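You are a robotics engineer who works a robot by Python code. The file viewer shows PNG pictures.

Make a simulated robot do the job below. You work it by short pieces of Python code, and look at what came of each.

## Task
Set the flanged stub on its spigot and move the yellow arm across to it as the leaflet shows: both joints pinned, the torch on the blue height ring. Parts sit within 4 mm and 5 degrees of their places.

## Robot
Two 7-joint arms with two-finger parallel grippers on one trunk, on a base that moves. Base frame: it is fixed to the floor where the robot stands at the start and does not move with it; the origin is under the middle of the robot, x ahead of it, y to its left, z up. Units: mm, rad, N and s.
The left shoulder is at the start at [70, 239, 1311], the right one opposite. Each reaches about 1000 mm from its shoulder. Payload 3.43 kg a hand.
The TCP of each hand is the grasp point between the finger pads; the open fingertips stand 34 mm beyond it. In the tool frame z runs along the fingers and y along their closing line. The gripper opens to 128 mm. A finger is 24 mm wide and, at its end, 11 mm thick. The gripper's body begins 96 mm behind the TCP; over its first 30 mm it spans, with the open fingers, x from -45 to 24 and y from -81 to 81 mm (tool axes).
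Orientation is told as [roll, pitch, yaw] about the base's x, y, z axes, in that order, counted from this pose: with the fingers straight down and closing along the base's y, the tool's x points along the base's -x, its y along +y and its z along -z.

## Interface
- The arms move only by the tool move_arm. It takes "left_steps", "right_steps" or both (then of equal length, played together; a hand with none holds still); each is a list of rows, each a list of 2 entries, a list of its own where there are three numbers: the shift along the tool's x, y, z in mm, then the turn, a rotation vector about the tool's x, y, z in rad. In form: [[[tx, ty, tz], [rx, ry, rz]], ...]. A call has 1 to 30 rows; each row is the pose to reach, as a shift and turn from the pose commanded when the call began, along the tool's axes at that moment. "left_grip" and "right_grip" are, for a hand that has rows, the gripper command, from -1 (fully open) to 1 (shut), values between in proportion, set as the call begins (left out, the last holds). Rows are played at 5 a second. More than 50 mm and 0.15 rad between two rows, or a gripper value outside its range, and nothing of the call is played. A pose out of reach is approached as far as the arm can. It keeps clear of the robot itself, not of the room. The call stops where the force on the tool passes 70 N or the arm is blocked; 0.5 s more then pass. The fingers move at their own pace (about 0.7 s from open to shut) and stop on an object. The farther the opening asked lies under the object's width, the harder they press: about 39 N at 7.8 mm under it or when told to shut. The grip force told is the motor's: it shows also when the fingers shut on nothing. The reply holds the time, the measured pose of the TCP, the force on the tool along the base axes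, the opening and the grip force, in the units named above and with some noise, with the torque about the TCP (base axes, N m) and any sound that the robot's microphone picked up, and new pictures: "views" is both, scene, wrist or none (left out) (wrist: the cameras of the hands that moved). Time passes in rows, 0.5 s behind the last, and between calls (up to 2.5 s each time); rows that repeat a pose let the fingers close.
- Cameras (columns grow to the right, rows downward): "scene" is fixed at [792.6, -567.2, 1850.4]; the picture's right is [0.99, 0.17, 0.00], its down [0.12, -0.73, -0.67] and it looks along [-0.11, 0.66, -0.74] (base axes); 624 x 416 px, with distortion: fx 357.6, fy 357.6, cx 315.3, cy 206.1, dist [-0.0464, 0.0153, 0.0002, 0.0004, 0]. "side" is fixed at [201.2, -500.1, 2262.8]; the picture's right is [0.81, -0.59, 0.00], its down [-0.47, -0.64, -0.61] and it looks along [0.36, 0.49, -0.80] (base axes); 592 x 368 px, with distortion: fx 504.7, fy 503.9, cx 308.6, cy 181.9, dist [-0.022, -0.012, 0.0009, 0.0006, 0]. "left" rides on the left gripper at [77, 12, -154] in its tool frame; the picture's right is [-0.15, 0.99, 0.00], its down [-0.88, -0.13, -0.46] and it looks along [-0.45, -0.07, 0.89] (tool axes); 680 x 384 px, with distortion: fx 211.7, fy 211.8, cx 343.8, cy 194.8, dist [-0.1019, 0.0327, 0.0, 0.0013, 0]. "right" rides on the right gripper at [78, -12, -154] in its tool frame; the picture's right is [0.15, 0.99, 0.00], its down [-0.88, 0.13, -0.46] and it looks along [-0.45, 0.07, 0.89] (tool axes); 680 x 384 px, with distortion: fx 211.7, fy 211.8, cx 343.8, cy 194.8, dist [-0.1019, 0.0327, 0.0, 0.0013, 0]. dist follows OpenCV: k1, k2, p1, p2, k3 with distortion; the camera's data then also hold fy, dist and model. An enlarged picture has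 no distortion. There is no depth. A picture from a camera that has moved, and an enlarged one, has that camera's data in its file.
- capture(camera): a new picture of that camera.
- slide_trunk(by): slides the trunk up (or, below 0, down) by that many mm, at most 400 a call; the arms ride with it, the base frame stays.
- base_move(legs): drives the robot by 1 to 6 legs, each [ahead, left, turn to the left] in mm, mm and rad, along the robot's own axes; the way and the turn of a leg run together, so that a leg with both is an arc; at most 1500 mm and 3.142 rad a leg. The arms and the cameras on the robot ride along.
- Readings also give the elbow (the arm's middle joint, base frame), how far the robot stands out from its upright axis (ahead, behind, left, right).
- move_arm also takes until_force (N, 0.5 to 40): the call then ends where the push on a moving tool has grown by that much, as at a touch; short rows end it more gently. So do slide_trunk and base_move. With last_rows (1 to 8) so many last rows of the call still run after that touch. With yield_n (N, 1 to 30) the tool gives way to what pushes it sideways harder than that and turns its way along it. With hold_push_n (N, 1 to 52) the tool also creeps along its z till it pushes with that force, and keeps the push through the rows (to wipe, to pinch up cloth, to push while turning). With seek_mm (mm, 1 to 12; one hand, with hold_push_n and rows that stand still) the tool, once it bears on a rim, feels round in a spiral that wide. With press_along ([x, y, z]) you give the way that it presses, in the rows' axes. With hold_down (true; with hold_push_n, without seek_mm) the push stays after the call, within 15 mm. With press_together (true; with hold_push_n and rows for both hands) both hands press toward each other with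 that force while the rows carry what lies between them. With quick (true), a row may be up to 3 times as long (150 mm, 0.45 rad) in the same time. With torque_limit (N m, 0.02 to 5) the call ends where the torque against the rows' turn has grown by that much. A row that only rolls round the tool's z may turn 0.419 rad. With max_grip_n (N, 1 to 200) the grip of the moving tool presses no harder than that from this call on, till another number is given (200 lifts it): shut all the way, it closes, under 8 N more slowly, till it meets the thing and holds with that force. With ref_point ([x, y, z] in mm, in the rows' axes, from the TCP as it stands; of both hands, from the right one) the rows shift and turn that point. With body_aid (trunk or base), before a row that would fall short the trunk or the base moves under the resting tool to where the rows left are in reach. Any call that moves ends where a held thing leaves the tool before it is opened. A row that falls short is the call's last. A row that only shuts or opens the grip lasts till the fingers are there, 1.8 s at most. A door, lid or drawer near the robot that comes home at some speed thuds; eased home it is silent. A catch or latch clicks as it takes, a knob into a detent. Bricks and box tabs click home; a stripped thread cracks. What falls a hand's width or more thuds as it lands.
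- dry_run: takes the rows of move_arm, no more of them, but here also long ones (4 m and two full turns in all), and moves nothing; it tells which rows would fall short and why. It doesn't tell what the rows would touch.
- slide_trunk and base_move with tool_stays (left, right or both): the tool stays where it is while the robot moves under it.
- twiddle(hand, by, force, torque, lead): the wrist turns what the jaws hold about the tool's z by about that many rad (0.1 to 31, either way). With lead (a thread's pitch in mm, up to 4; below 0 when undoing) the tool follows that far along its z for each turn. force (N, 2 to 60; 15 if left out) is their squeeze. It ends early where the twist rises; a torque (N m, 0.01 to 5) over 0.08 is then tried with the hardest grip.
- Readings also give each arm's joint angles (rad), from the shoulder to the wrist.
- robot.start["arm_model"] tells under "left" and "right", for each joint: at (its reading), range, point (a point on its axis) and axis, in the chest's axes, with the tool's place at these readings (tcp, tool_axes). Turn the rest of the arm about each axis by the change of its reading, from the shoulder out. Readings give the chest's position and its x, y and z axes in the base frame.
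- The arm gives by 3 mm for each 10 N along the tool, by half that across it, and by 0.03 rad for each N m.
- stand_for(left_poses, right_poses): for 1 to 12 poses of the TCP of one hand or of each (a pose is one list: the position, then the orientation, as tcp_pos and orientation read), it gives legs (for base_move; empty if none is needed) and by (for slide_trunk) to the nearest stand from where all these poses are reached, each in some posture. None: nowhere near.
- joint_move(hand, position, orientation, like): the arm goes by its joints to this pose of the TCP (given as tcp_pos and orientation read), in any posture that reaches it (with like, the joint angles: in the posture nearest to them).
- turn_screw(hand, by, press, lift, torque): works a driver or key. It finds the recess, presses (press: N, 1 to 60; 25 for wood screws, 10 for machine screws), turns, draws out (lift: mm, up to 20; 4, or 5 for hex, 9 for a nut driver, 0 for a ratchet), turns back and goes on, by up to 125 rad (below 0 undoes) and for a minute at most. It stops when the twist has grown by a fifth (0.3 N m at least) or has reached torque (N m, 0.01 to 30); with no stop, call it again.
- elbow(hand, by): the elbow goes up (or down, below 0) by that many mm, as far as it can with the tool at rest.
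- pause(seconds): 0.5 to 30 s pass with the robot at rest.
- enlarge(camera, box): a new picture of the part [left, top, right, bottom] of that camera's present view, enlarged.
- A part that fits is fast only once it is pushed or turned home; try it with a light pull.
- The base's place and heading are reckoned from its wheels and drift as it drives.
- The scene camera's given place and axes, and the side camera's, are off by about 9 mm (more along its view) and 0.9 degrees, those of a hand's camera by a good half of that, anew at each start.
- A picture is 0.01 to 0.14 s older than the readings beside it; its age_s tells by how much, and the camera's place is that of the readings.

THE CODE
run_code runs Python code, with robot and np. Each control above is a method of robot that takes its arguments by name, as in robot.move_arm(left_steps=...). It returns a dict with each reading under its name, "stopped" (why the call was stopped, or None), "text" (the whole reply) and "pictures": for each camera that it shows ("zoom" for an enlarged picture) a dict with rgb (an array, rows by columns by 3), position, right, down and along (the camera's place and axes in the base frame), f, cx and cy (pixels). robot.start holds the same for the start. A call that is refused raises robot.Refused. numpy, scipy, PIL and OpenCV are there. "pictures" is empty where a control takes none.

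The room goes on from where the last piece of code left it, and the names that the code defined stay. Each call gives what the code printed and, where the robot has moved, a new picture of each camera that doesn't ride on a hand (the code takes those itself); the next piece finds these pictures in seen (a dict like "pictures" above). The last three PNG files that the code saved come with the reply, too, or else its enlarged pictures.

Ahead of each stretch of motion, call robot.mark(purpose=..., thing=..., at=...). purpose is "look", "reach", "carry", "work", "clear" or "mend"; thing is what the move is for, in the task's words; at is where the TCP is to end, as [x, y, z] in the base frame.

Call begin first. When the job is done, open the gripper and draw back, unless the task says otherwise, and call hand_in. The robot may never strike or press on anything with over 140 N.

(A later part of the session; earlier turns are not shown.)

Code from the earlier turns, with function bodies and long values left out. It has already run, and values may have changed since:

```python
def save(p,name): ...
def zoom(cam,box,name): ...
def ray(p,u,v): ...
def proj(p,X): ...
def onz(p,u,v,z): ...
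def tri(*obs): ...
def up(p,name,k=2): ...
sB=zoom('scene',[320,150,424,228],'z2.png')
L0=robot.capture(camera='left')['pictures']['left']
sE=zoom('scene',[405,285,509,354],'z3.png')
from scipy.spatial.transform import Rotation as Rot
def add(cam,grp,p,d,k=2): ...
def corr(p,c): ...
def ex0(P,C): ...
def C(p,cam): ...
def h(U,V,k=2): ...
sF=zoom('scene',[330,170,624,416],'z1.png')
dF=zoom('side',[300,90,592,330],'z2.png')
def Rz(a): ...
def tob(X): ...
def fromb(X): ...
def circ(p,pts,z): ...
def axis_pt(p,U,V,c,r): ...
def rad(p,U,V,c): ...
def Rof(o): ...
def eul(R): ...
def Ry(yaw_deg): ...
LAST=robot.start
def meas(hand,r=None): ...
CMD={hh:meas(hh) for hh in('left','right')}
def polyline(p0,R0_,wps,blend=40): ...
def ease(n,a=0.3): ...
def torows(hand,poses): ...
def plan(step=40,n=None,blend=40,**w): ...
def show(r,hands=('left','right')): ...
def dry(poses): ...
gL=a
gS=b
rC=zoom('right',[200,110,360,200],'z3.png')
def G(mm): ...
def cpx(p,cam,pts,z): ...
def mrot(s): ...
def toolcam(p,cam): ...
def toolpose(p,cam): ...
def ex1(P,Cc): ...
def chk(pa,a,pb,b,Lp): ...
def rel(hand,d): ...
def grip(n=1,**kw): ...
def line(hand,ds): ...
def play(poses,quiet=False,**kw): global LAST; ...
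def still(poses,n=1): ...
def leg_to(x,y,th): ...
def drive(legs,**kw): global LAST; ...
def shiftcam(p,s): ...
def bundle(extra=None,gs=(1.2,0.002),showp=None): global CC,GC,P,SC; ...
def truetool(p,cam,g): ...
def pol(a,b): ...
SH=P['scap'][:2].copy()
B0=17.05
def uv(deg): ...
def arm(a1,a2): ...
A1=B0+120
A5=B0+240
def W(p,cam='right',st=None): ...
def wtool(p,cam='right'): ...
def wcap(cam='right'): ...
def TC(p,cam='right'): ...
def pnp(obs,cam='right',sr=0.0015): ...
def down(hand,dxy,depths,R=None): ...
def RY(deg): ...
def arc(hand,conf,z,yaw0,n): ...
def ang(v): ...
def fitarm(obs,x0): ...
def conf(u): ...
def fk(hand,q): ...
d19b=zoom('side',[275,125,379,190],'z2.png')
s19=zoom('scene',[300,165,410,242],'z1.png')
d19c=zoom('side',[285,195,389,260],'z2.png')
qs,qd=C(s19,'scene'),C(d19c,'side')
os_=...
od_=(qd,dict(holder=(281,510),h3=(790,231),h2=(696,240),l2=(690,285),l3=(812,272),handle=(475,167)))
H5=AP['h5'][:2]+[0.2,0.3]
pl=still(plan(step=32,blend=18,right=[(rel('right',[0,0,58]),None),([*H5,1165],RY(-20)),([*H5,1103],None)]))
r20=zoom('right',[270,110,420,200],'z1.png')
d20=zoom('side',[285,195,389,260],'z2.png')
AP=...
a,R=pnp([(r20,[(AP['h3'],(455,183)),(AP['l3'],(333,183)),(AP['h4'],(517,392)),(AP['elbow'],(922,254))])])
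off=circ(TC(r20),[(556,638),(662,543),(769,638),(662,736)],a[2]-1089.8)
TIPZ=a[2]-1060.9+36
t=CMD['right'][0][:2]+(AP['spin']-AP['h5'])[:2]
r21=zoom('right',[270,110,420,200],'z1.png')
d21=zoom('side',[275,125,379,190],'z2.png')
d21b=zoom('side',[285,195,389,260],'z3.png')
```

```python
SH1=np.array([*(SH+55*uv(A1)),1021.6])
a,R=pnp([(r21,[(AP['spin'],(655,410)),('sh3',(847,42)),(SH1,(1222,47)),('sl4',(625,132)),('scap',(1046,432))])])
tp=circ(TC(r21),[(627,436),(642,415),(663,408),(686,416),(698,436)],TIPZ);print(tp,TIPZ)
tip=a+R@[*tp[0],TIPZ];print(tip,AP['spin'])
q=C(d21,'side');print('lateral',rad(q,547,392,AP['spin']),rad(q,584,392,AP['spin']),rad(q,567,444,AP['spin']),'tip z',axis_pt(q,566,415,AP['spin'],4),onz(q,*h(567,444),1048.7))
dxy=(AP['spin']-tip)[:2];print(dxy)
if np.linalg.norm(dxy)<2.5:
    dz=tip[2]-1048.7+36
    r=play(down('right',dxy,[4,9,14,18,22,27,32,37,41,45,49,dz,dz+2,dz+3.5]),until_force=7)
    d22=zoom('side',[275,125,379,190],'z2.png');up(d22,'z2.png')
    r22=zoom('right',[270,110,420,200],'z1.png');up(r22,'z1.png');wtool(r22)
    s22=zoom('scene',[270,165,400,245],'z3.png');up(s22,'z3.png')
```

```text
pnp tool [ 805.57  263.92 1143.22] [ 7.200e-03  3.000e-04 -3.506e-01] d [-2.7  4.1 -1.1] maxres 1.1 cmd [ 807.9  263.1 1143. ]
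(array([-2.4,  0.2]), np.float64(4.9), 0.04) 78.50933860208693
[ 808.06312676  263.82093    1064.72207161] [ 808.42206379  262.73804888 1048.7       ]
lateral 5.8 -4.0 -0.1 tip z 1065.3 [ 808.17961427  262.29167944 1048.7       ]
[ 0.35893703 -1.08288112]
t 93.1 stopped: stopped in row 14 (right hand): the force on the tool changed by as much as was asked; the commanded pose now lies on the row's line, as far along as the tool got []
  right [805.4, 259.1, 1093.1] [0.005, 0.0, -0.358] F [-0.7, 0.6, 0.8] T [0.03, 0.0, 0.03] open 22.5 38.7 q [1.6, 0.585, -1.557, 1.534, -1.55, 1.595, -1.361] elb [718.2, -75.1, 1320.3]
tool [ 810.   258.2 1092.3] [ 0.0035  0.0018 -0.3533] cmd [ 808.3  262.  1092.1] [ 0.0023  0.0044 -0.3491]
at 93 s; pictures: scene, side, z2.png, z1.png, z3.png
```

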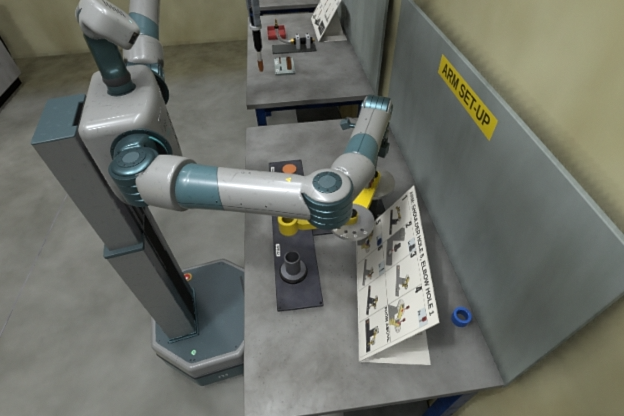

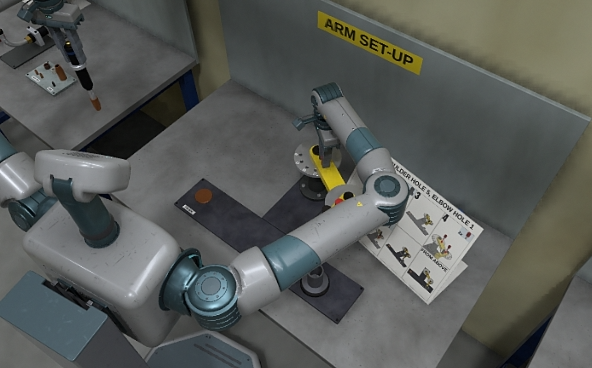

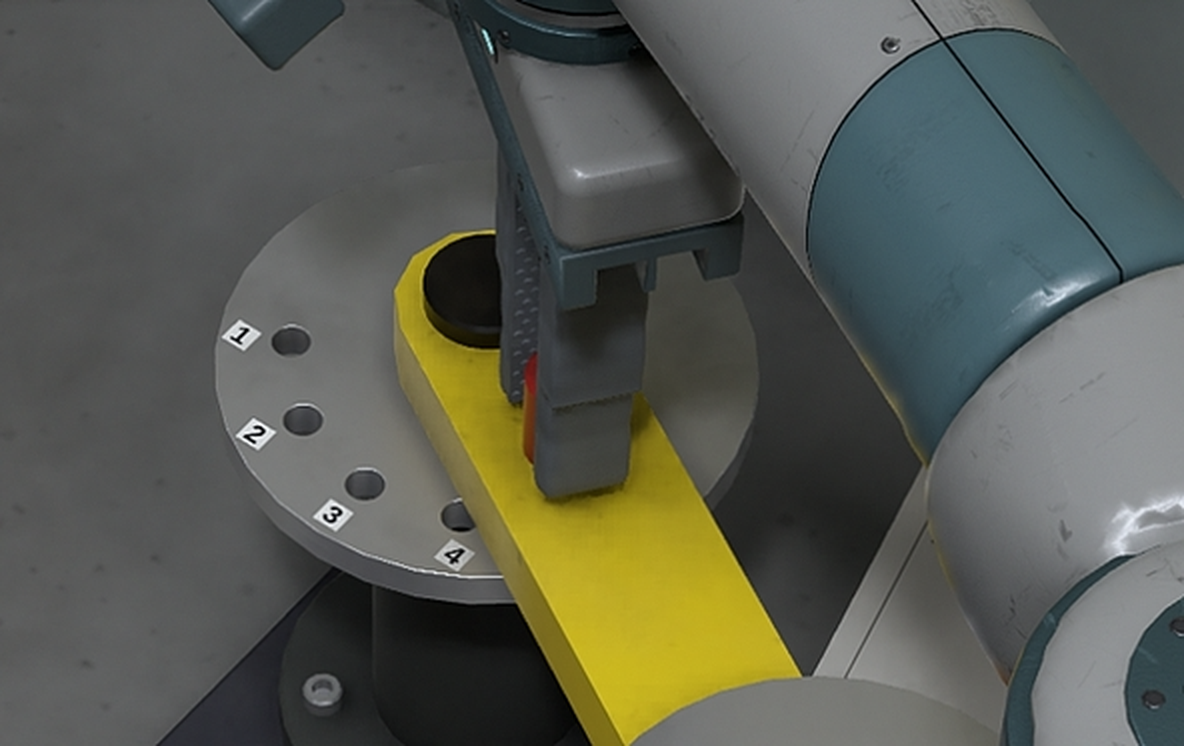

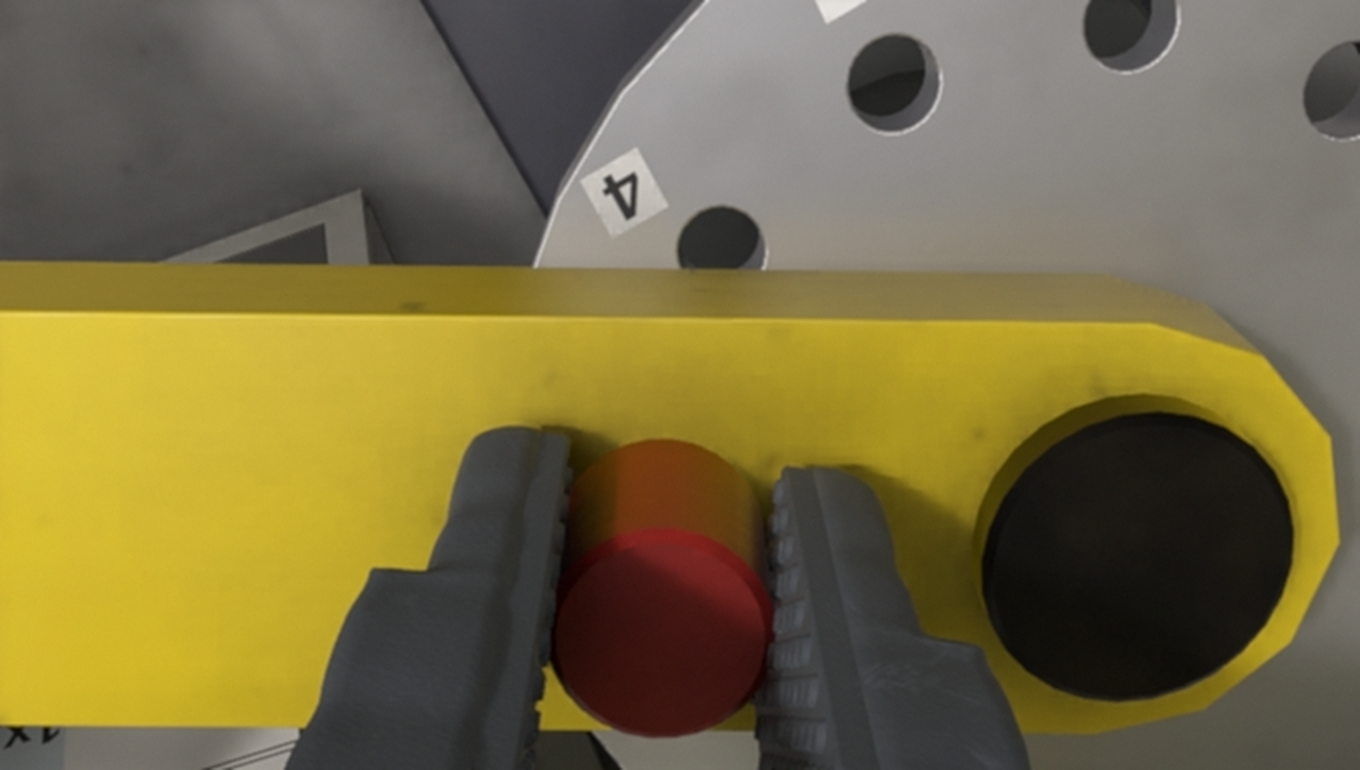

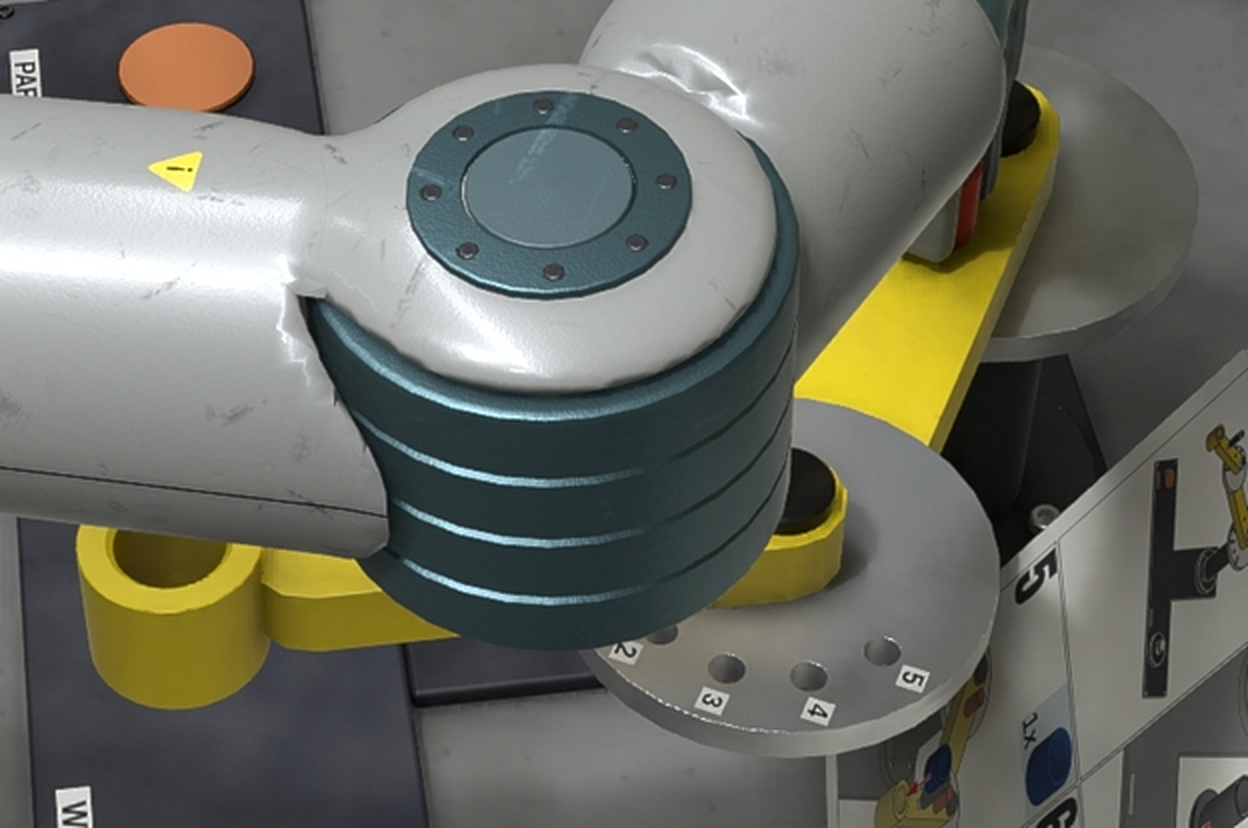

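```python
fitarm([(C(s22,'scene'),dict(h3=(726,668),h4=(808,676),h5=(882,651),l3=(712,699),l4=(818,710),l5=(912,679)))],[A5,-60])
sFc,dFc,sEc=C(sF,'scene'),C(dF,'side'),C(sE,'scene');O=np.array([*SH,0]);BA=np.radians(B0)
LF={}
for n,a,b in [('TL',(501,54),(403,159)),('TR',(584,503),(755,432)),('BR',(321,630),(583,662)),('foot',(557,644),(707,543))]:
    X,e=tri((sFc,*h(*a)),(dFc,*h(*b)));LF[n]=X;print(n,X.round(),tob(X).round(),e)
LF['BL']=LF['TL']+LF['BR']-LF['TR']
ZT=846
for p,a in [(sFc,(804,712)),(sFc,(660,382)),(sFc,(487,5)),(sEc,(660,2)),(sEc,(1035,826)),(dFc,(847,464))]: print('wall',tob(onz(p,*h(*a),ZT)).round(1))
print('ring bottom',circ(sEc,[(548,385),(560,430),(600,475),(650,499),(690,502),(725,488)],ZT))
rt=circ(sEc,[(578,330),(600,280),(655,260),(720,279),(770,325),(790,385),(765,437),(710,452),(640,428),(595,380)],876);print(rt,tob([*rt[0],0]))
RING=rt[0]
pp,RR=toolpose(L0,'left');q=C(gS,'scene')
for n,a,y in [('cam out',(343,146),0),('cam top',(410,98),0),('cam low',(378,198),0),('cable',(385,85),0),('flange+',(502,170),0),('flange-',(697,170),0),('box',(742,275),0),('boxlow',(728,392),-20),('wrist',(703,20),0)]:
    o,d=ray(q,*h(*a));o=RR.T@(o-pp);d=RR.T@d;print(n,(o+d*(y-o[1])/d[1]).round())
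q=C(gL,'side');dist=np.linalg.norm(np.array([450,400,1555])-q['position']);print('mm per px',dist/q['f']/2*0.93,185*dist/q['f']/2*0.93)
q=C(rC,'right');print('leg',[tob(onz(q,*h(*a),0)).round() for a in[(855,196),(868,245),(803,200)]])
```

```text
shoulder 120.07 elbow -60.0 maxres 0.6
TL [ 941.  219. 1110.] [  87. -128. 1110.] [0.8, 0.8]
TR [ 989. -198. 1112.] [  11. -542. 1112.] [0.4, 0.4]
BR [ 840. -215.  855.] [-138. -514.  855.] [0.7, 0.7]
foot [1030. -193.  852.] [  51. -549.  852.] [0.7, 0.7]
wall [ 227.  -622.2  846. ]
wall [ 232.  -327.8  846. ]
wall [230.6 215.7 846. ]
wall [ 229.1 -325.4  846. ]
wall [ 229.3 -544.3  846. ]
wall [ 228.  -620.8  846. ]
ring bottom (array([1121.2,  -45.7]), np.float64(24.7), 0.07)
(array([1120.9,  -46.1]), np.float64(24.8), 0.28) [ 180.79221341 -434.57446901    0.        ]
cam out [  94.    0. -173.]
cam top [  65.    0. -191.]
cam low [  84.    0. -156.]
cable [  74.   -0. -195.]
flange+ [  35.    0. -168.]
flange- [ -39.    0. -172.]
box [ -52.    0. -136.]
boxlow [ -49.  -20. -101.]
wrist [ -46.    0. -221.]
mm per px 0.4077481242720585 75.43340299033082
leg [array([-404., -553.,    0.]), array([-362., -552.,    0.]), array([-407., -598.,    0.])]
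at 93 s; pictures: none, as the robot has not moved
```

```python
def ik(hand,q,p,R,it=12):
    q=np.array(q,float)
    for _ in range(it):
        p0,R0_,_=fk(hand,q);U,_,Vt=np.linalg.svd(R0_);R0_=U@Vt
        e=np.r_[(p-p0)/300,Rot.from_matrix(R@R0_.T).as_rotvec()]
        if np.linalg.norm(e)<1e-4: break
        J=np.zeros((6,7))
        for i in range(7):
            dq=q.copy();dq[i]+=1e-4;p1,R1_,_=fk(hand,dq);U,_,Vt=np.linalg.svd(R1_);J[:,i]=np.r_[(p1-p0)/300,Rot.from_matrix(U@Vt@R0_.T).as_rotvec()]/1e-4
        q+=np.clip(J.T@np.linalg.solve(J@J.T+1e-5*np.eye(6),e),-.3,.3)
    return q
def follow(hand,q,wps,cp,ca):
    p0,R0_,_=fk(hand,q);U,_,Vt=np.linalg.svd(R0_)
    f,L=polyline(cp+ca@p0,ca@U@Vt,wps)
    for u in np.linspace(0,1,int(L/30)+2):
        p,R=f(u);q=ik(hand,q,ca.T@(p-cp),ca.T@R)
    return q
def swivel(hand,q,dz):
    p,R,pts=fk(hand,q);U,_,Vt=np.linalg.svd(R);R=U@Vt;z0=pts[3][2];q=np.array(q)
    for _ in range(200):
        if fk(hand,q)[2][3][2]>=z0+dz: break
        c=[ik(hand,q+s*np.array([0,0,.05,0,0,0,0]),p,R) for s in(1,-1)];q=max(c,key=lambda k:fk(hand,k)[2][3][2])
    return q
print('test',follow('right',robot.start['right_joint angles'],[([596,-255,985],Ry(0))],np.array([4,2,1311.]),np.eye(3)).round(2),'real [1.381, 0.799, -1.534, 1.805, -1.724, 1.504, -2.133]')
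def RT(yaw,tilt): return Rof([0,-np.radians(tilt),np.radians(yaw)])
LP=np.array([LF['TL']+u*(LF['TR']-LF['TL'])+v*(LF['BR']-LF['TR']) for u in np.linspace(0,1,85) for v in np.linspace(0,1,40)])
def boxp(x,y,z): return [[a,b,c] for a in x for b in y for c in z]
HP=np.array(boxp((-24,24),(-78,0,78),(-96,-140))+boxp((-50,),(-20,20),(-101,-140))+boxp((70,97),(-28,4),(-155,-175,-195))+boxp((-12,12),(-48,48),(34,0))+boxp((-42,42),(-20,20),(-170,-236,-260)),float)
def clear(p,R,pts=None):
    Hh=p+HP@R.T;o=dict(wall=round(229-max(tob(x)[0] for x in Hh)),hand_leaf=round(np.linalg.norm(Hh[:,None]-LP[None],axis=2).min()))
    if pts is not None:
        for n,a,b,r0,r1 in(('fore',pts[5],pts[4],42,52),('elbow',pts[4],pts[3],55,75),('upper',pts[3],pts[1],60,65)):
            o[n]=round(min(np.linalg.norm(LP-(a+t*(b-a)),axis=1).min()-r0-t*(r1-r0) for t in np.linspace(0,1,15)))
    return o
st=fromb([-642,-283,0]);ST2=(st[0],st[1],np.radians(B0+27));print(ST2)
ca=Rz(ST2[2]);cp=np.array([st[0],st[1],1458.])+ca@[5,2,0]
RG=RT(B0+8,10);print(RG[:,2]);PG=np.array([*RING,863])-RG[:,2]*23;print(PG)
q1=follow('right',LAST['right_joint angles'],[(PG+[0,0,290],RG)],cp,ca)
for dz in (0,60,120):
    q=swivel('right',q1,dz);print('elbow up',dz)
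    for hgt in (290,120,60,0):
        q=follow('right',q,[(PG+[0,0,hgt],RG)],cp,ca);pts=cp+fk('right',q)[2]@ca.T;print('  ',hgt,q.round(2),tob(pts[3]).round(),clear(PG+[0,0,hgt],RG,pts))
    RP=RT(B0-50,10);PP=np.array([*arm(A5,-60)['holder'],1114.3])-RP[:,2]*23
    q=follow('right',q,[(PG+[0,0,300],RG),(PP+[0,0,90],RP),(PP,RP)],cp,ca);print('   place',q.round(2))
```

```text
test [ 1.28  0.78 -1.4   1.79 -1.78  1.58 -2.15] real [1.381, 0.799, -1.534, 1.805, -1.724, 1.504, -2.133]
(np.float64(289.82755899201004), np.float64(-142.43506057760146), np.float64(0.7688175355035021))
[ 0.15731459  0.0735242  -0.98480775]
[1117.28176435  -47.79105664  885.65057832]
elbow up 0
   290 [ 1.5   1.08 -1.61  1.49 -1.72  1.35 -2.37] [-100. -681. 1441.] {'wall': 18, 'hand_leaf': 127, 'fore': 264, 'elbow': 273, 'upper': 315}
   120 [ 1.25  0.98 -1.67  1.32 -1.79  1.04 -2.38] [ -93. -650. 1371.] {'wall': 18, 'hand_leaf': 40, 'fore': 122, 'elbow': 168, 'upper': 240}
   60 [ 1.16  0.92 -1.69  1.21 -1.79  0.94 -2.41] [ -92. -630. 1341.] {'wall': 18, 'hand_leaf': 22, 'fore': 77, 'elbow': 126, 'upper': 206}
   0 [ 1.07  0.83 -1.69  1.05 -1.77  0.85 -2.47] [ -94. -603. 1305.] {'wall': 18, 'hand_leaf': 43, 'fore': 36, 'elbow': 81, 'upper': 168}
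   place [ 1.4   0.32 -1.72  2.38 -1.78  1.72  0.28]
elbow up 60
   290 [ 1.82  1.03 -2.1   1.49 -1.54  1.14 -2.36] [ -95. -668. 1503.] {'wall': 18, 'hand_leaf': 127, 'fore': 273, 'elbow': 316, 'upper': 364}
   120 [ 1.51  0.93 -2.14  1.32 -1.59  0.84 -2.35] [ -75. -628. 1425.] {'wall': 18, 'hand_leaf': 40, 'fore': 123, 'elbow': 204, 'upper': 276}
   60 [ 1.39  0.86 -2.14  1.21 -1.57  0.75 -2.38] [ -71. -605. 1388.] {'wall': 18, 'hand_leaf': 22, 'fore': 82, 'elbow': 159, 'upper': 236}
   0 [ 1.26  0.79 -2.11  1.05 -1.52  0.67 -2.45] [ -72. -579. 1345.] {'wall': 18, 'hand_leaf': 43, 'fore': 47, 'elbow': 109, 'upper': 191}
   place [ 1.72  0.22 -2.04  2.38 -1.72  1.33  0.35]
elbow up 120
   290 [ 2.05  0.91 -2.52  1.49 -1.33  0.93 -2.39] [ -91. -638. 1562.] {'wall': 18, 'hand_leaf': 127, 'fore': 273, 'elbow': 356, 'upper': 407}
   120 [ 1.68  0.82 -2.51  1.32 -1.37  0.65 -2.37] [ -60. -592. 1468.] {'wall': 18, 'hand_leaf': 40, 'fore': 123, 'elbow': 234, 'upper': 306}
   60 [ 1.54  0.77 -2.48  1.21 -1.34  0.58 -2.41] [ -56. -572. 1423.] {'wall': 18, 'hand_leaf': 22, 'fore': 83, 'elbow': 184, 'upper': 260}
   0 [ 1.38  0.72 -2.41  1.05 -1.27  0.53 -2.5 ] [ -59. -552. 1371.] {'wall': 18, 'hand_leaf': 43, 'fore': 52, 'elbow': 130, 'upper': 208}
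   place [ 2.01  0.02 -2.33  2.38 -1.69  0.91  0.42]
at 93 s; pictures: none, as the robot has not moved
```

```python
robot.mark(purpose='clear',thing='shoulder pin',at=[808,262,1240])
r=grip(right=G(44))
tr=LAST['trunk travel left (down, up)'][1];print(tr)
z0=LAST['chest position'][2]
r=robot.slide_trunk(by=min(148,tr-2));LAST={**LAST,**r};show(r);dzt=r['chest position'][2]-z0;print(dzt,r['trunk travel left (down, up)'])
for hh in CMD: CMD[hh]=(CMD[hh][0]+[0,0,dzt],CMD[hh][1])
if not r['stopped'] and r['right_tcp_pos'][2]>1220:
    robot.mark(purpose='reach',thing='blue height ring',at=[1117,-48,888])
    r=drive([leg_to(ST2[0]-2,ST2[1]-2,ST2[2])])
    r23=zoom('right',[130,40,530,266],'z1.png');up(r23,'z1.png');wtool(r23)
```

```text
t 93.7 stopped: None []
  right [805.3, 259.6, 1093.0] [0.003, 0.0, -0.358] F [-0.3, 0.1, -0.8] T [-0.03, 0.01, 0.02] open 44.7 0.1 q [1.6, 0.583, -1.557, 1.532, -1.55, 1.597, -1.361] elb [719.6, -72.2, 1321.7]
152.0
t 96.2 stopped: None []
  left [318.7, 793.9, 1508.5] [-0.004, -0.001, 0.732] F [-0.9, -0.2, -5.4] T [0.01, -0.01, -0.02] open 31.7 39.0 q [-0.208, 2.173, 0.431, 1.667, 2.175, -1.662, 0.578] elb [-14.2, 711.5, 1698.6]
  right [806.0, 259.5, 1238.3] [0.003, 0.0, -0.358] F [-0.2, -0.9, 0.1] T [0.0, 0.0, 0.0] open 44.7 0.0 q [1.602, 0.583, -1.557, 1.532, -1.55, 1.597, -1.361] elb [720.3, -75.5, 1466.1]
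146.60000000000014 [-936.0, 4.0]
t 99.3 stopped: None []
  left [286.3, 558.4, 1508.7] [-0.003, -0.001, 1.022] F [-0.5, 0.6, -5.9] T [0.0, 0.05, 0.02] open 31.7 38.9 q [-0.206, 2.173, 0.431, 1.665, 2.175, -1.663, 0.578] elb [-6.6, 383.8, 1696.5]
  right [907.9, 187.2, 1240.5] [0.003, -0.002, -0.064] F [-0.7, -0.3, -0.3] T [-0.01, -0.04, -0.03] open 44.7 0.1 q [1.602, 0.583, -1.557, 1.532, -1.55, 1.597, -1.361] elb [919.1, -155.8, 1464.9]
[282.1, -138.5, 0.765] [292.4, -136.7, 1455.0]
tool [ 912.8  188.3 1239.7] [ 0.0023 -0.002  -0.0632] cmd [ 902.7  195.8 1238.7] [ 0.0023  0.0044 -0.0561]
at 99 s; pictures: scene, side, z1.png
```

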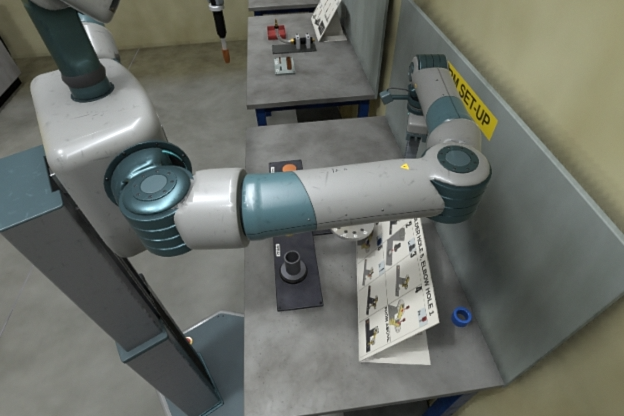

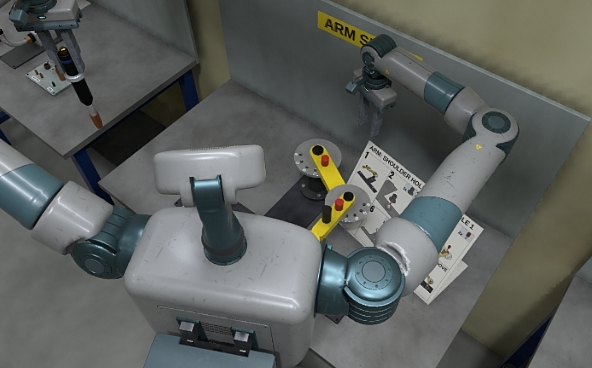

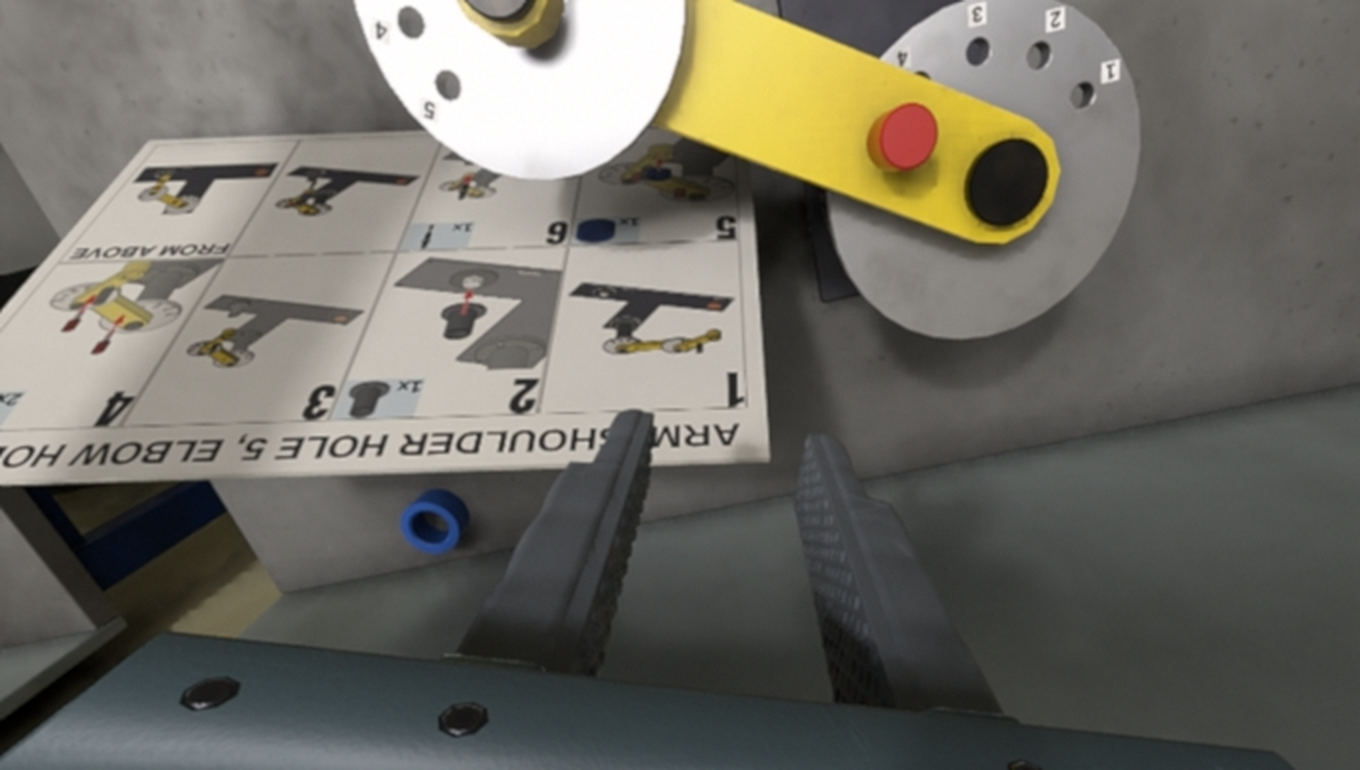

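```python
add('right','r23@2',r23,dict(scap=(1008,183),sh3=(978,50),sh2=(1038,55),sl3=(977,13),sl2=(1056,18),sh1=(1084,94),sl1=(1110,71),fh4=(412,22),fh5=(447,85),fl4=(381,29),fl5=(429,110),ring=(430,526),TL=(769,461)))
add('side','d',d21,dict(sh1=(291,341),sl1=(240,335)));add('side','d',d19b,dict(TL=(1077,178)))
add('scene','s',s19,dict(sh1=(685,74),sl1=(656,50)));add('scene','s',sB,dict(TL=(1070,381)))
add('scene','s',s22,dict(fh4=(808,676),fh5=(882,651),fl4=(818,710),fl5=(912,679)));add('scene','s',sE,dict(ring=(683,356)))
Pold=dict(P)
bundle(ex1,showp=['ring','TL','scap','spig','fh4','fh5'])
STAND='2'
pp,RR=truetool(r23,'right','r23@2');print(pp,eul(RR),eul(CMD['right'][1]))
```

```text
cost 68.0 476 {'1': array([ 2.09711590e+00, -1.35800999e+00,  1.94755645e-03]), '2': array([-7.02650309,  4.7792305 ,  0.01049042])}
scene [3.1 3.  4.3] [ 0.0054 -0.0141  0.0061]
side [6.9 4.6 7.4] [-0.0088 -0.0071 -0.0112]
left [-11.5   0.5   7. ] [-0.0024  0.0055 -0.007 ]
right [1.2 4.  4. ] [-0.0034  0.0002  0.006 ]
l0 [0.9 1.5 0.3] [ 0.0002  0.0006 -0.0013]
l1 [ 0.7  0.3 -0.6] [-0.0013  0.0012  0.0004]
r0 [-1.2 -0.3  0.7] [ 0.0009 -0.0011  0.0012]
r1 [ 0.7 -0.6 -0.4] [-0.     -0.0009 -0.001 ]
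r23@2 [ 0. -0.  0.] [-0.0013 -0.0002 -0.0002]
r4 [-0.3 -1.6  0.3] [ 0.0009 -0.0006 -0.0004]
r5@1 [-0.   0.4 -0.8] [0.0007 0.0023 0.0012]
ring [1120.7  -46.3  875.5]
TL [ 941.6  218.4 1110.5]
scap [ 820.7  316.4 1055.2]
spig [606.2  28.2 884. ]
fh4 [ 785.1   58.6 1059.7]
fh5 [ 805.5   70.7 1060.5]
[ 904.73131567  196.20154458 1239.75065174] [ 0.00220207 -0.00326081 -0.05480249] [ 0.00231658  0.00443097 -0.05606072]
at 99 s; pictures: none, as the robot has not moved
```

```python
CMD['right']=(pp.copy(),Rof([0.0023,0.0030,-0.052]))
RG=RT(B0+8,9.5);PG=np.array([*P['ring'][:2],865])-RG[:,2]*23;print(PG)
pl=plan(step=34,blend=60,right=[(PG+[-18,-5,300],RG),(PG+[0,0,125],None)])
print([(clear(p,R)['wall'],clear(p,R)['hand_leaf']) for p,R in pl['right']]);dry(pl)
dry(plan(right=[(PG+[-18,-5,300],RG),(PG+[0,0,125],None),(PG,None)]))
r=play(pl,right_grip=G(74))
r24=zoom('right',[130,20,530,266],'z1.png');up(r24,'z1.png');wtool(r24)
s24=zoom('scene',[380,180,580,370],'z2.png');up(s24,'z2.png')
d24=zoom('side',[410,130,560,250],'z3.png');up(d24,'z3.png')
```

```text
[1117.26121408  -47.95010883  887.68456884]
[(129, 100), (127, 97), (123, 93), (117, 89), (110, 84), (102, 78), (92, 75), (83, 75), (74, 79), (65, 85), (54, 94), (44, 100), (37, 104), (31, 108), (27, 108), (24, 95), (22, 84), (20, 67), (18, 56), (17, 49), (17, 47)]
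every row is in reach
every row is in reach
t 103.9 stopped: None []
  right [1118.6, -62.6, 1014.0] [0.001, -0.167, 0.424] F [-0.1, 0.3, 0.2] T [0.0, -0.01, -0.01] open 74.4 0.0 q [1.265, 1.016, -1.665, 1.365, -1.787, 1.063, -2.374] elb [920.0, -352.1, 1372.8]
tool [1117.6  -50.9 1013. ] [-0.0005 -0.1671  0.435 ] cmd [1117.3  -48.  1012.7] [-0.     -0.1658  0.4372]
at 104 s; pictures: scene, side, z1.png, z2.png, z3.png
```

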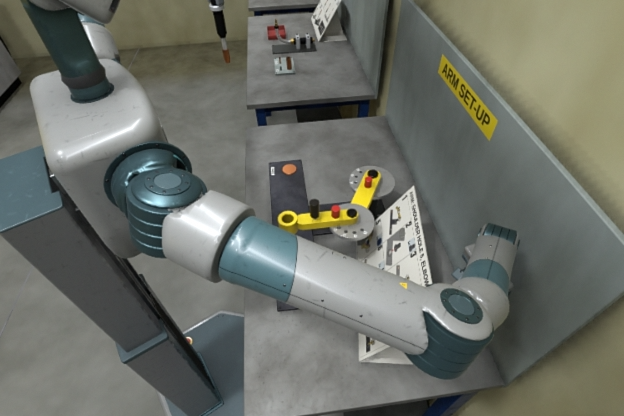

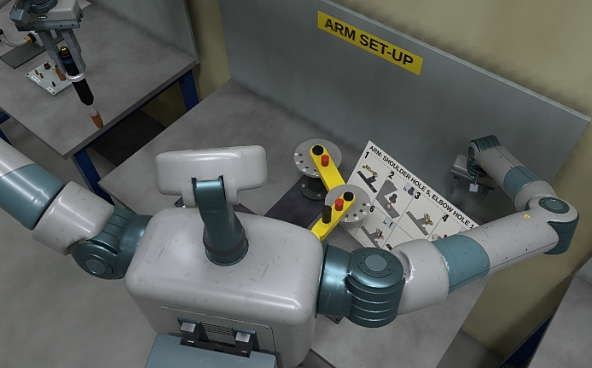

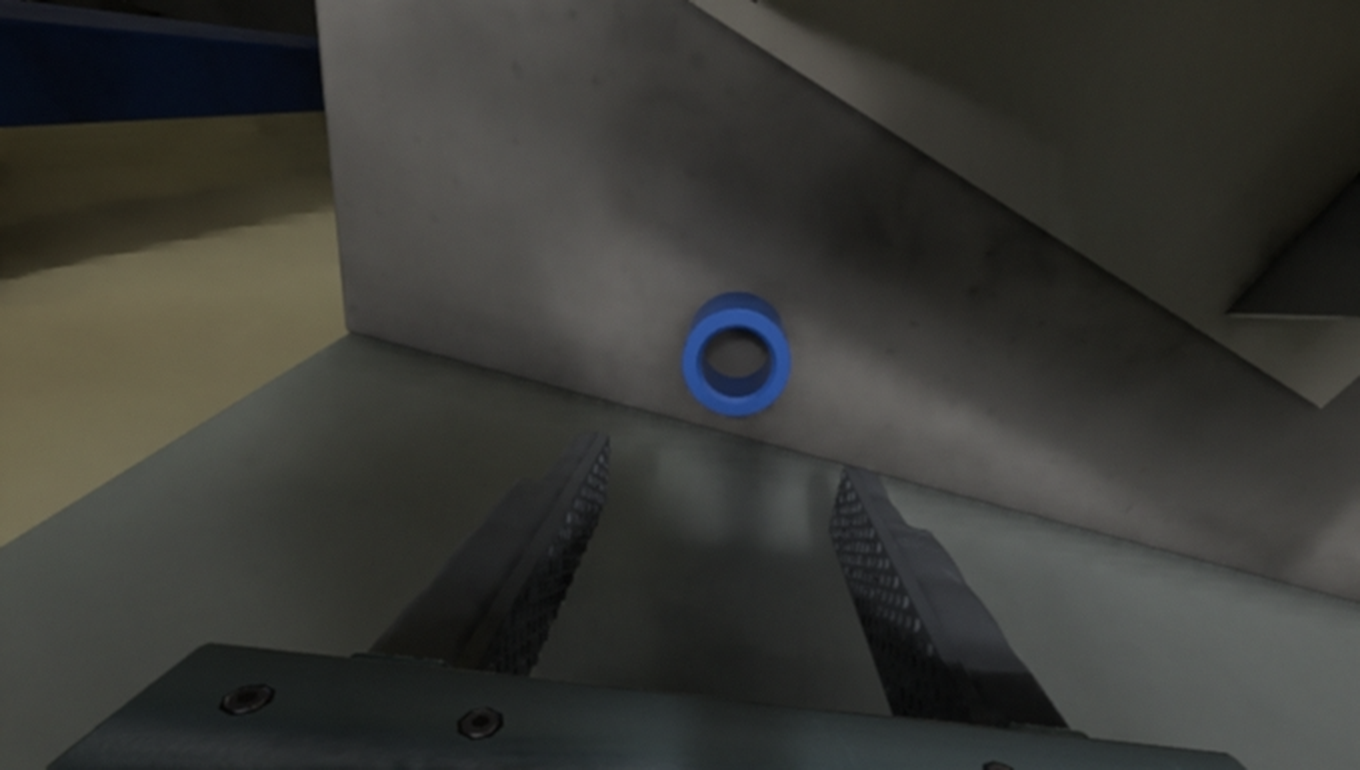

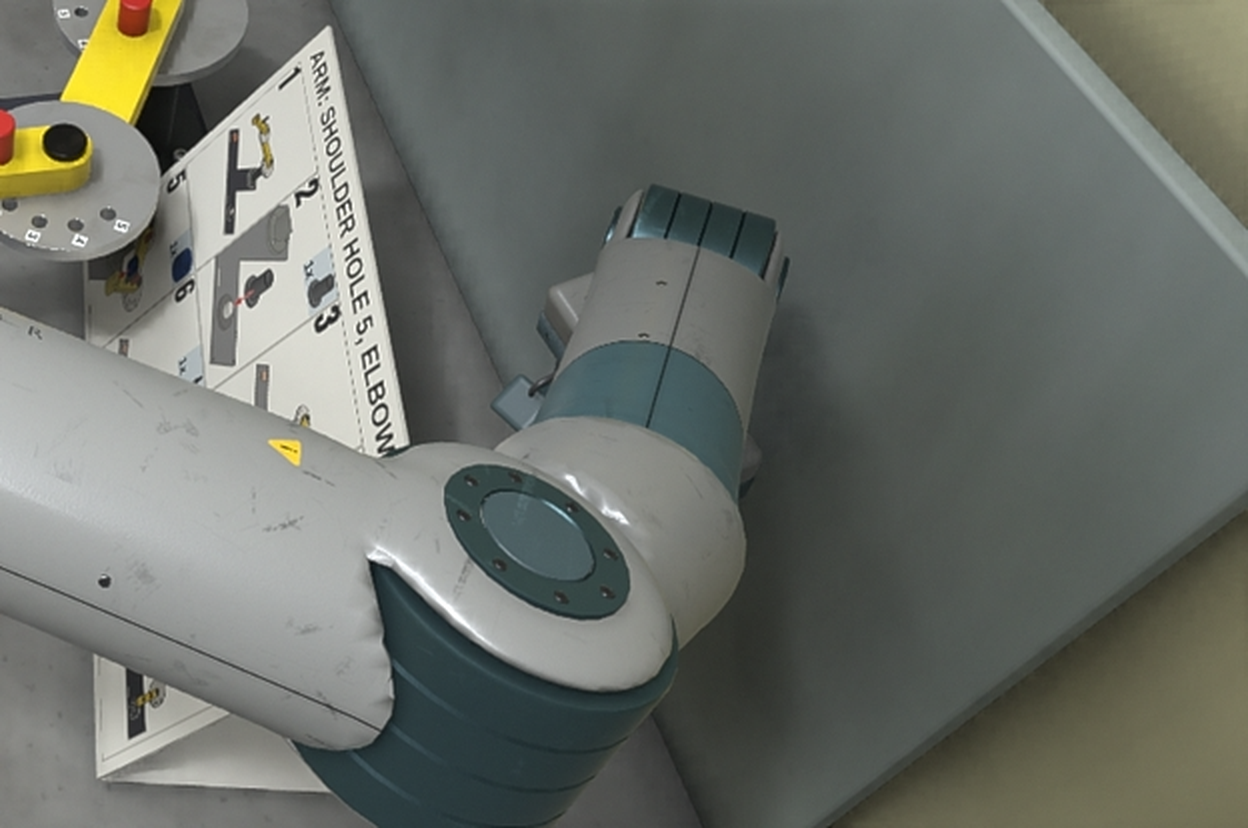

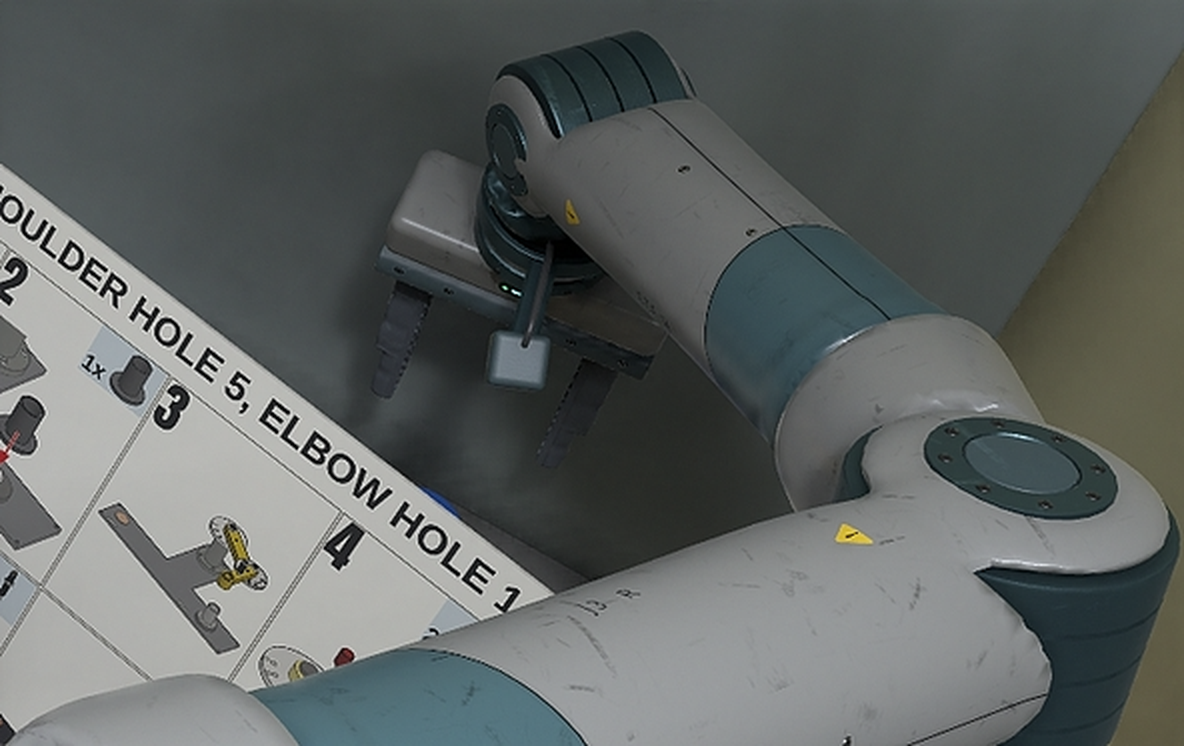

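```python
q=W(r24);rc=circ(q,[(682,362),(737,308),(791,361),(737,417)],875.7);print(rc)
a,R=wtool(r24)
for px in [(350,333),(737,434),(1200,560)]: print('wall',tob(onz(q,*h(*px),846)).round(1))
dxy=(np.array([*rc[0],865])-R[:,2]*23-a);print(dxy)
cpw=np.array(LAST['chest position']);caw=np.array(LAST['chest axes']).T
qq=LAST['right_joint angles'];p0,R0_,_=fk('right',qq);caw=Rz(SC['2'][2])@caw;cpw=a-caw@p0
for hgt in (90,60,30,0):
    qq=follow('right',qq,[(PG+[0,0,hgt],RG)],cpw,caw);print(hgt,clear(PG+[0,0,hgt],RG,cpw+fk('right',qq)[2]@caw.T))
up(robot.capture(camera='right')['pictures']['right'],'z1.png')
```

```text
(array([1119.9,  -46.5]), np.float64(25.3), 0.26)
tool [1117.6  -50.9 1013. ] [-0.0005 -0.1671  0.435 ] cmd [1117.3  -48.  1012.7] [-0.     -0.1658  0.4372]
wall [ 228.8 -622.2  846. ]
wall [ 227.1 -420.6  846. ]
wall [ 227.9 -120.5  846. ]
[  -1.12945023    2.79538938 -125.33926365]
90 {'wall': 17, 'hand_leaf': 28, 'fore': 102, 'elbow': 148, 'upper': 223}
60 {'wall': 17, 'hand_leaf': 25, 'fore': 80, 'elbow': 127, 'upper': 206}
30 {'wall': 17, 'hand_leaf': 28, 'fore': 59, 'elbow': 105, 'upper': 187}
0 {'wall': 17, 'hand_leaf': 43, 'fore': 39, 'elbow': 82, 'upper': 168}
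at 104 s; pictures: z1.png
```

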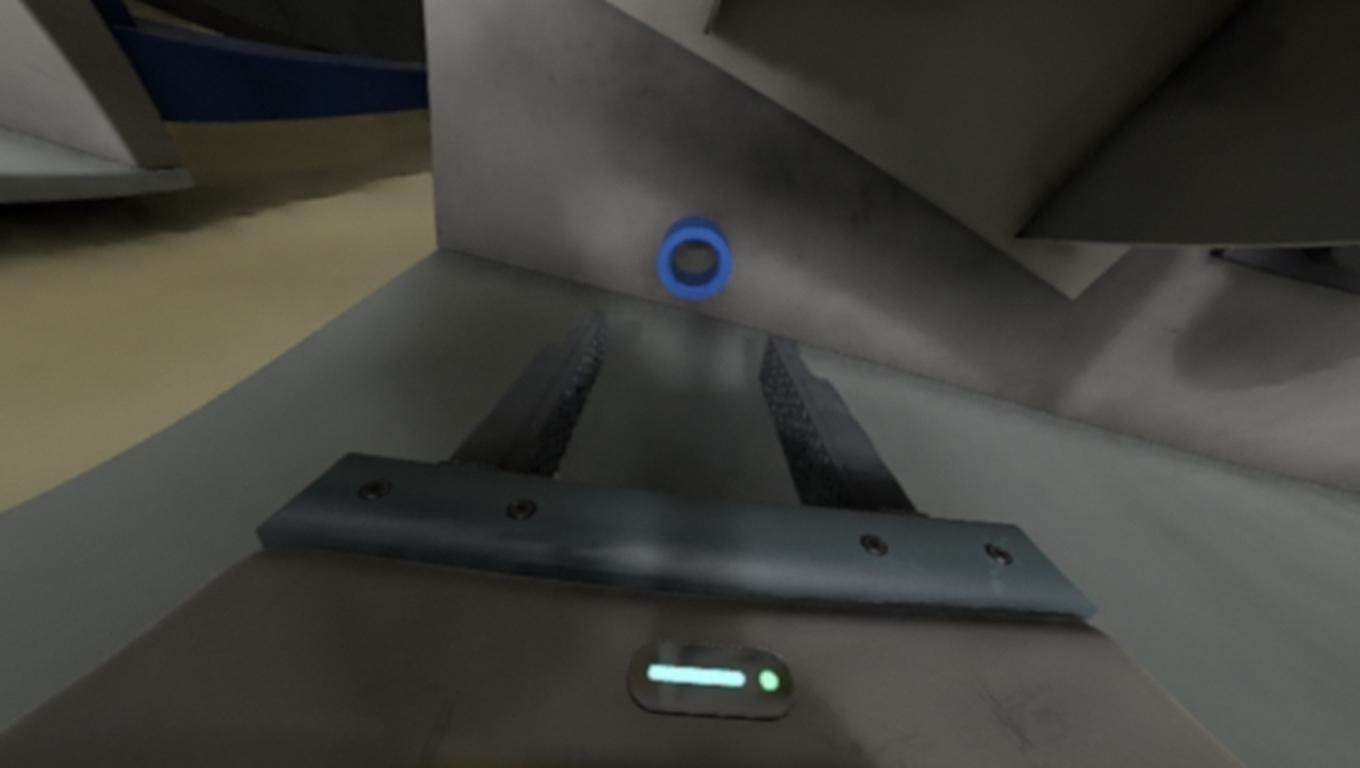

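```python
r=play(plan(step=18,blend=20,right=[(rel('right',[-1.1,2.8,-124]),None)]))
r25=zoom('right',[230,110,450,270],'z1.png');up(r25,'z1.png');wtool(r25)
if not r['stopped'] and np.linalg.norm(r['right_contact_force'])<4:
    r=grip(right=G(44))
    r26=zoom('right',[270,120,420,215],'z2.png');up(r26,'z2.png');aG,RGm=wtool(r26)
```

```text
t 106.4 stopped: None []
  right [1118.9, -57.5, 890.0] [0.001, -0.167, 0.424] F [-0.4, 0.5, -0.8] T [0.02, -0.02, -0.01] open 74.4 0.0 q [1.073, 0.866, -1.667, 1.094, -1.78, 0.866, -2.456] elb [907.1, -304.3, 1306.5]
tool [1118.2  -47.7  888.6] [ 0.001  -0.168   0.4354] cmd [1116.2  -45.2  888.7] [-0.     -0.1658  0.4372]
t 107.1 stopped: None []
  right [1118.7, -57.4, 889.8] [-0.001, -0.167, 0.425] F [0.0, -0.2, 0.2] T [0.04, -0.01, 0.0] open 47.8 15.8 q [1.073, 0.864, -1.667, 1.094, -1.78, 0.866, -2.456] elb [907.1, -304.3, 1306.5]
tool [1118.   -47.6  888.5] [ 0.0005 -0.1673  0.4358] cmd [1116.2  -45.2  888.7] [-0.     -0.1658  0.4372]
at 107 s; pictures: scene, side, z1.png, z2.png
```

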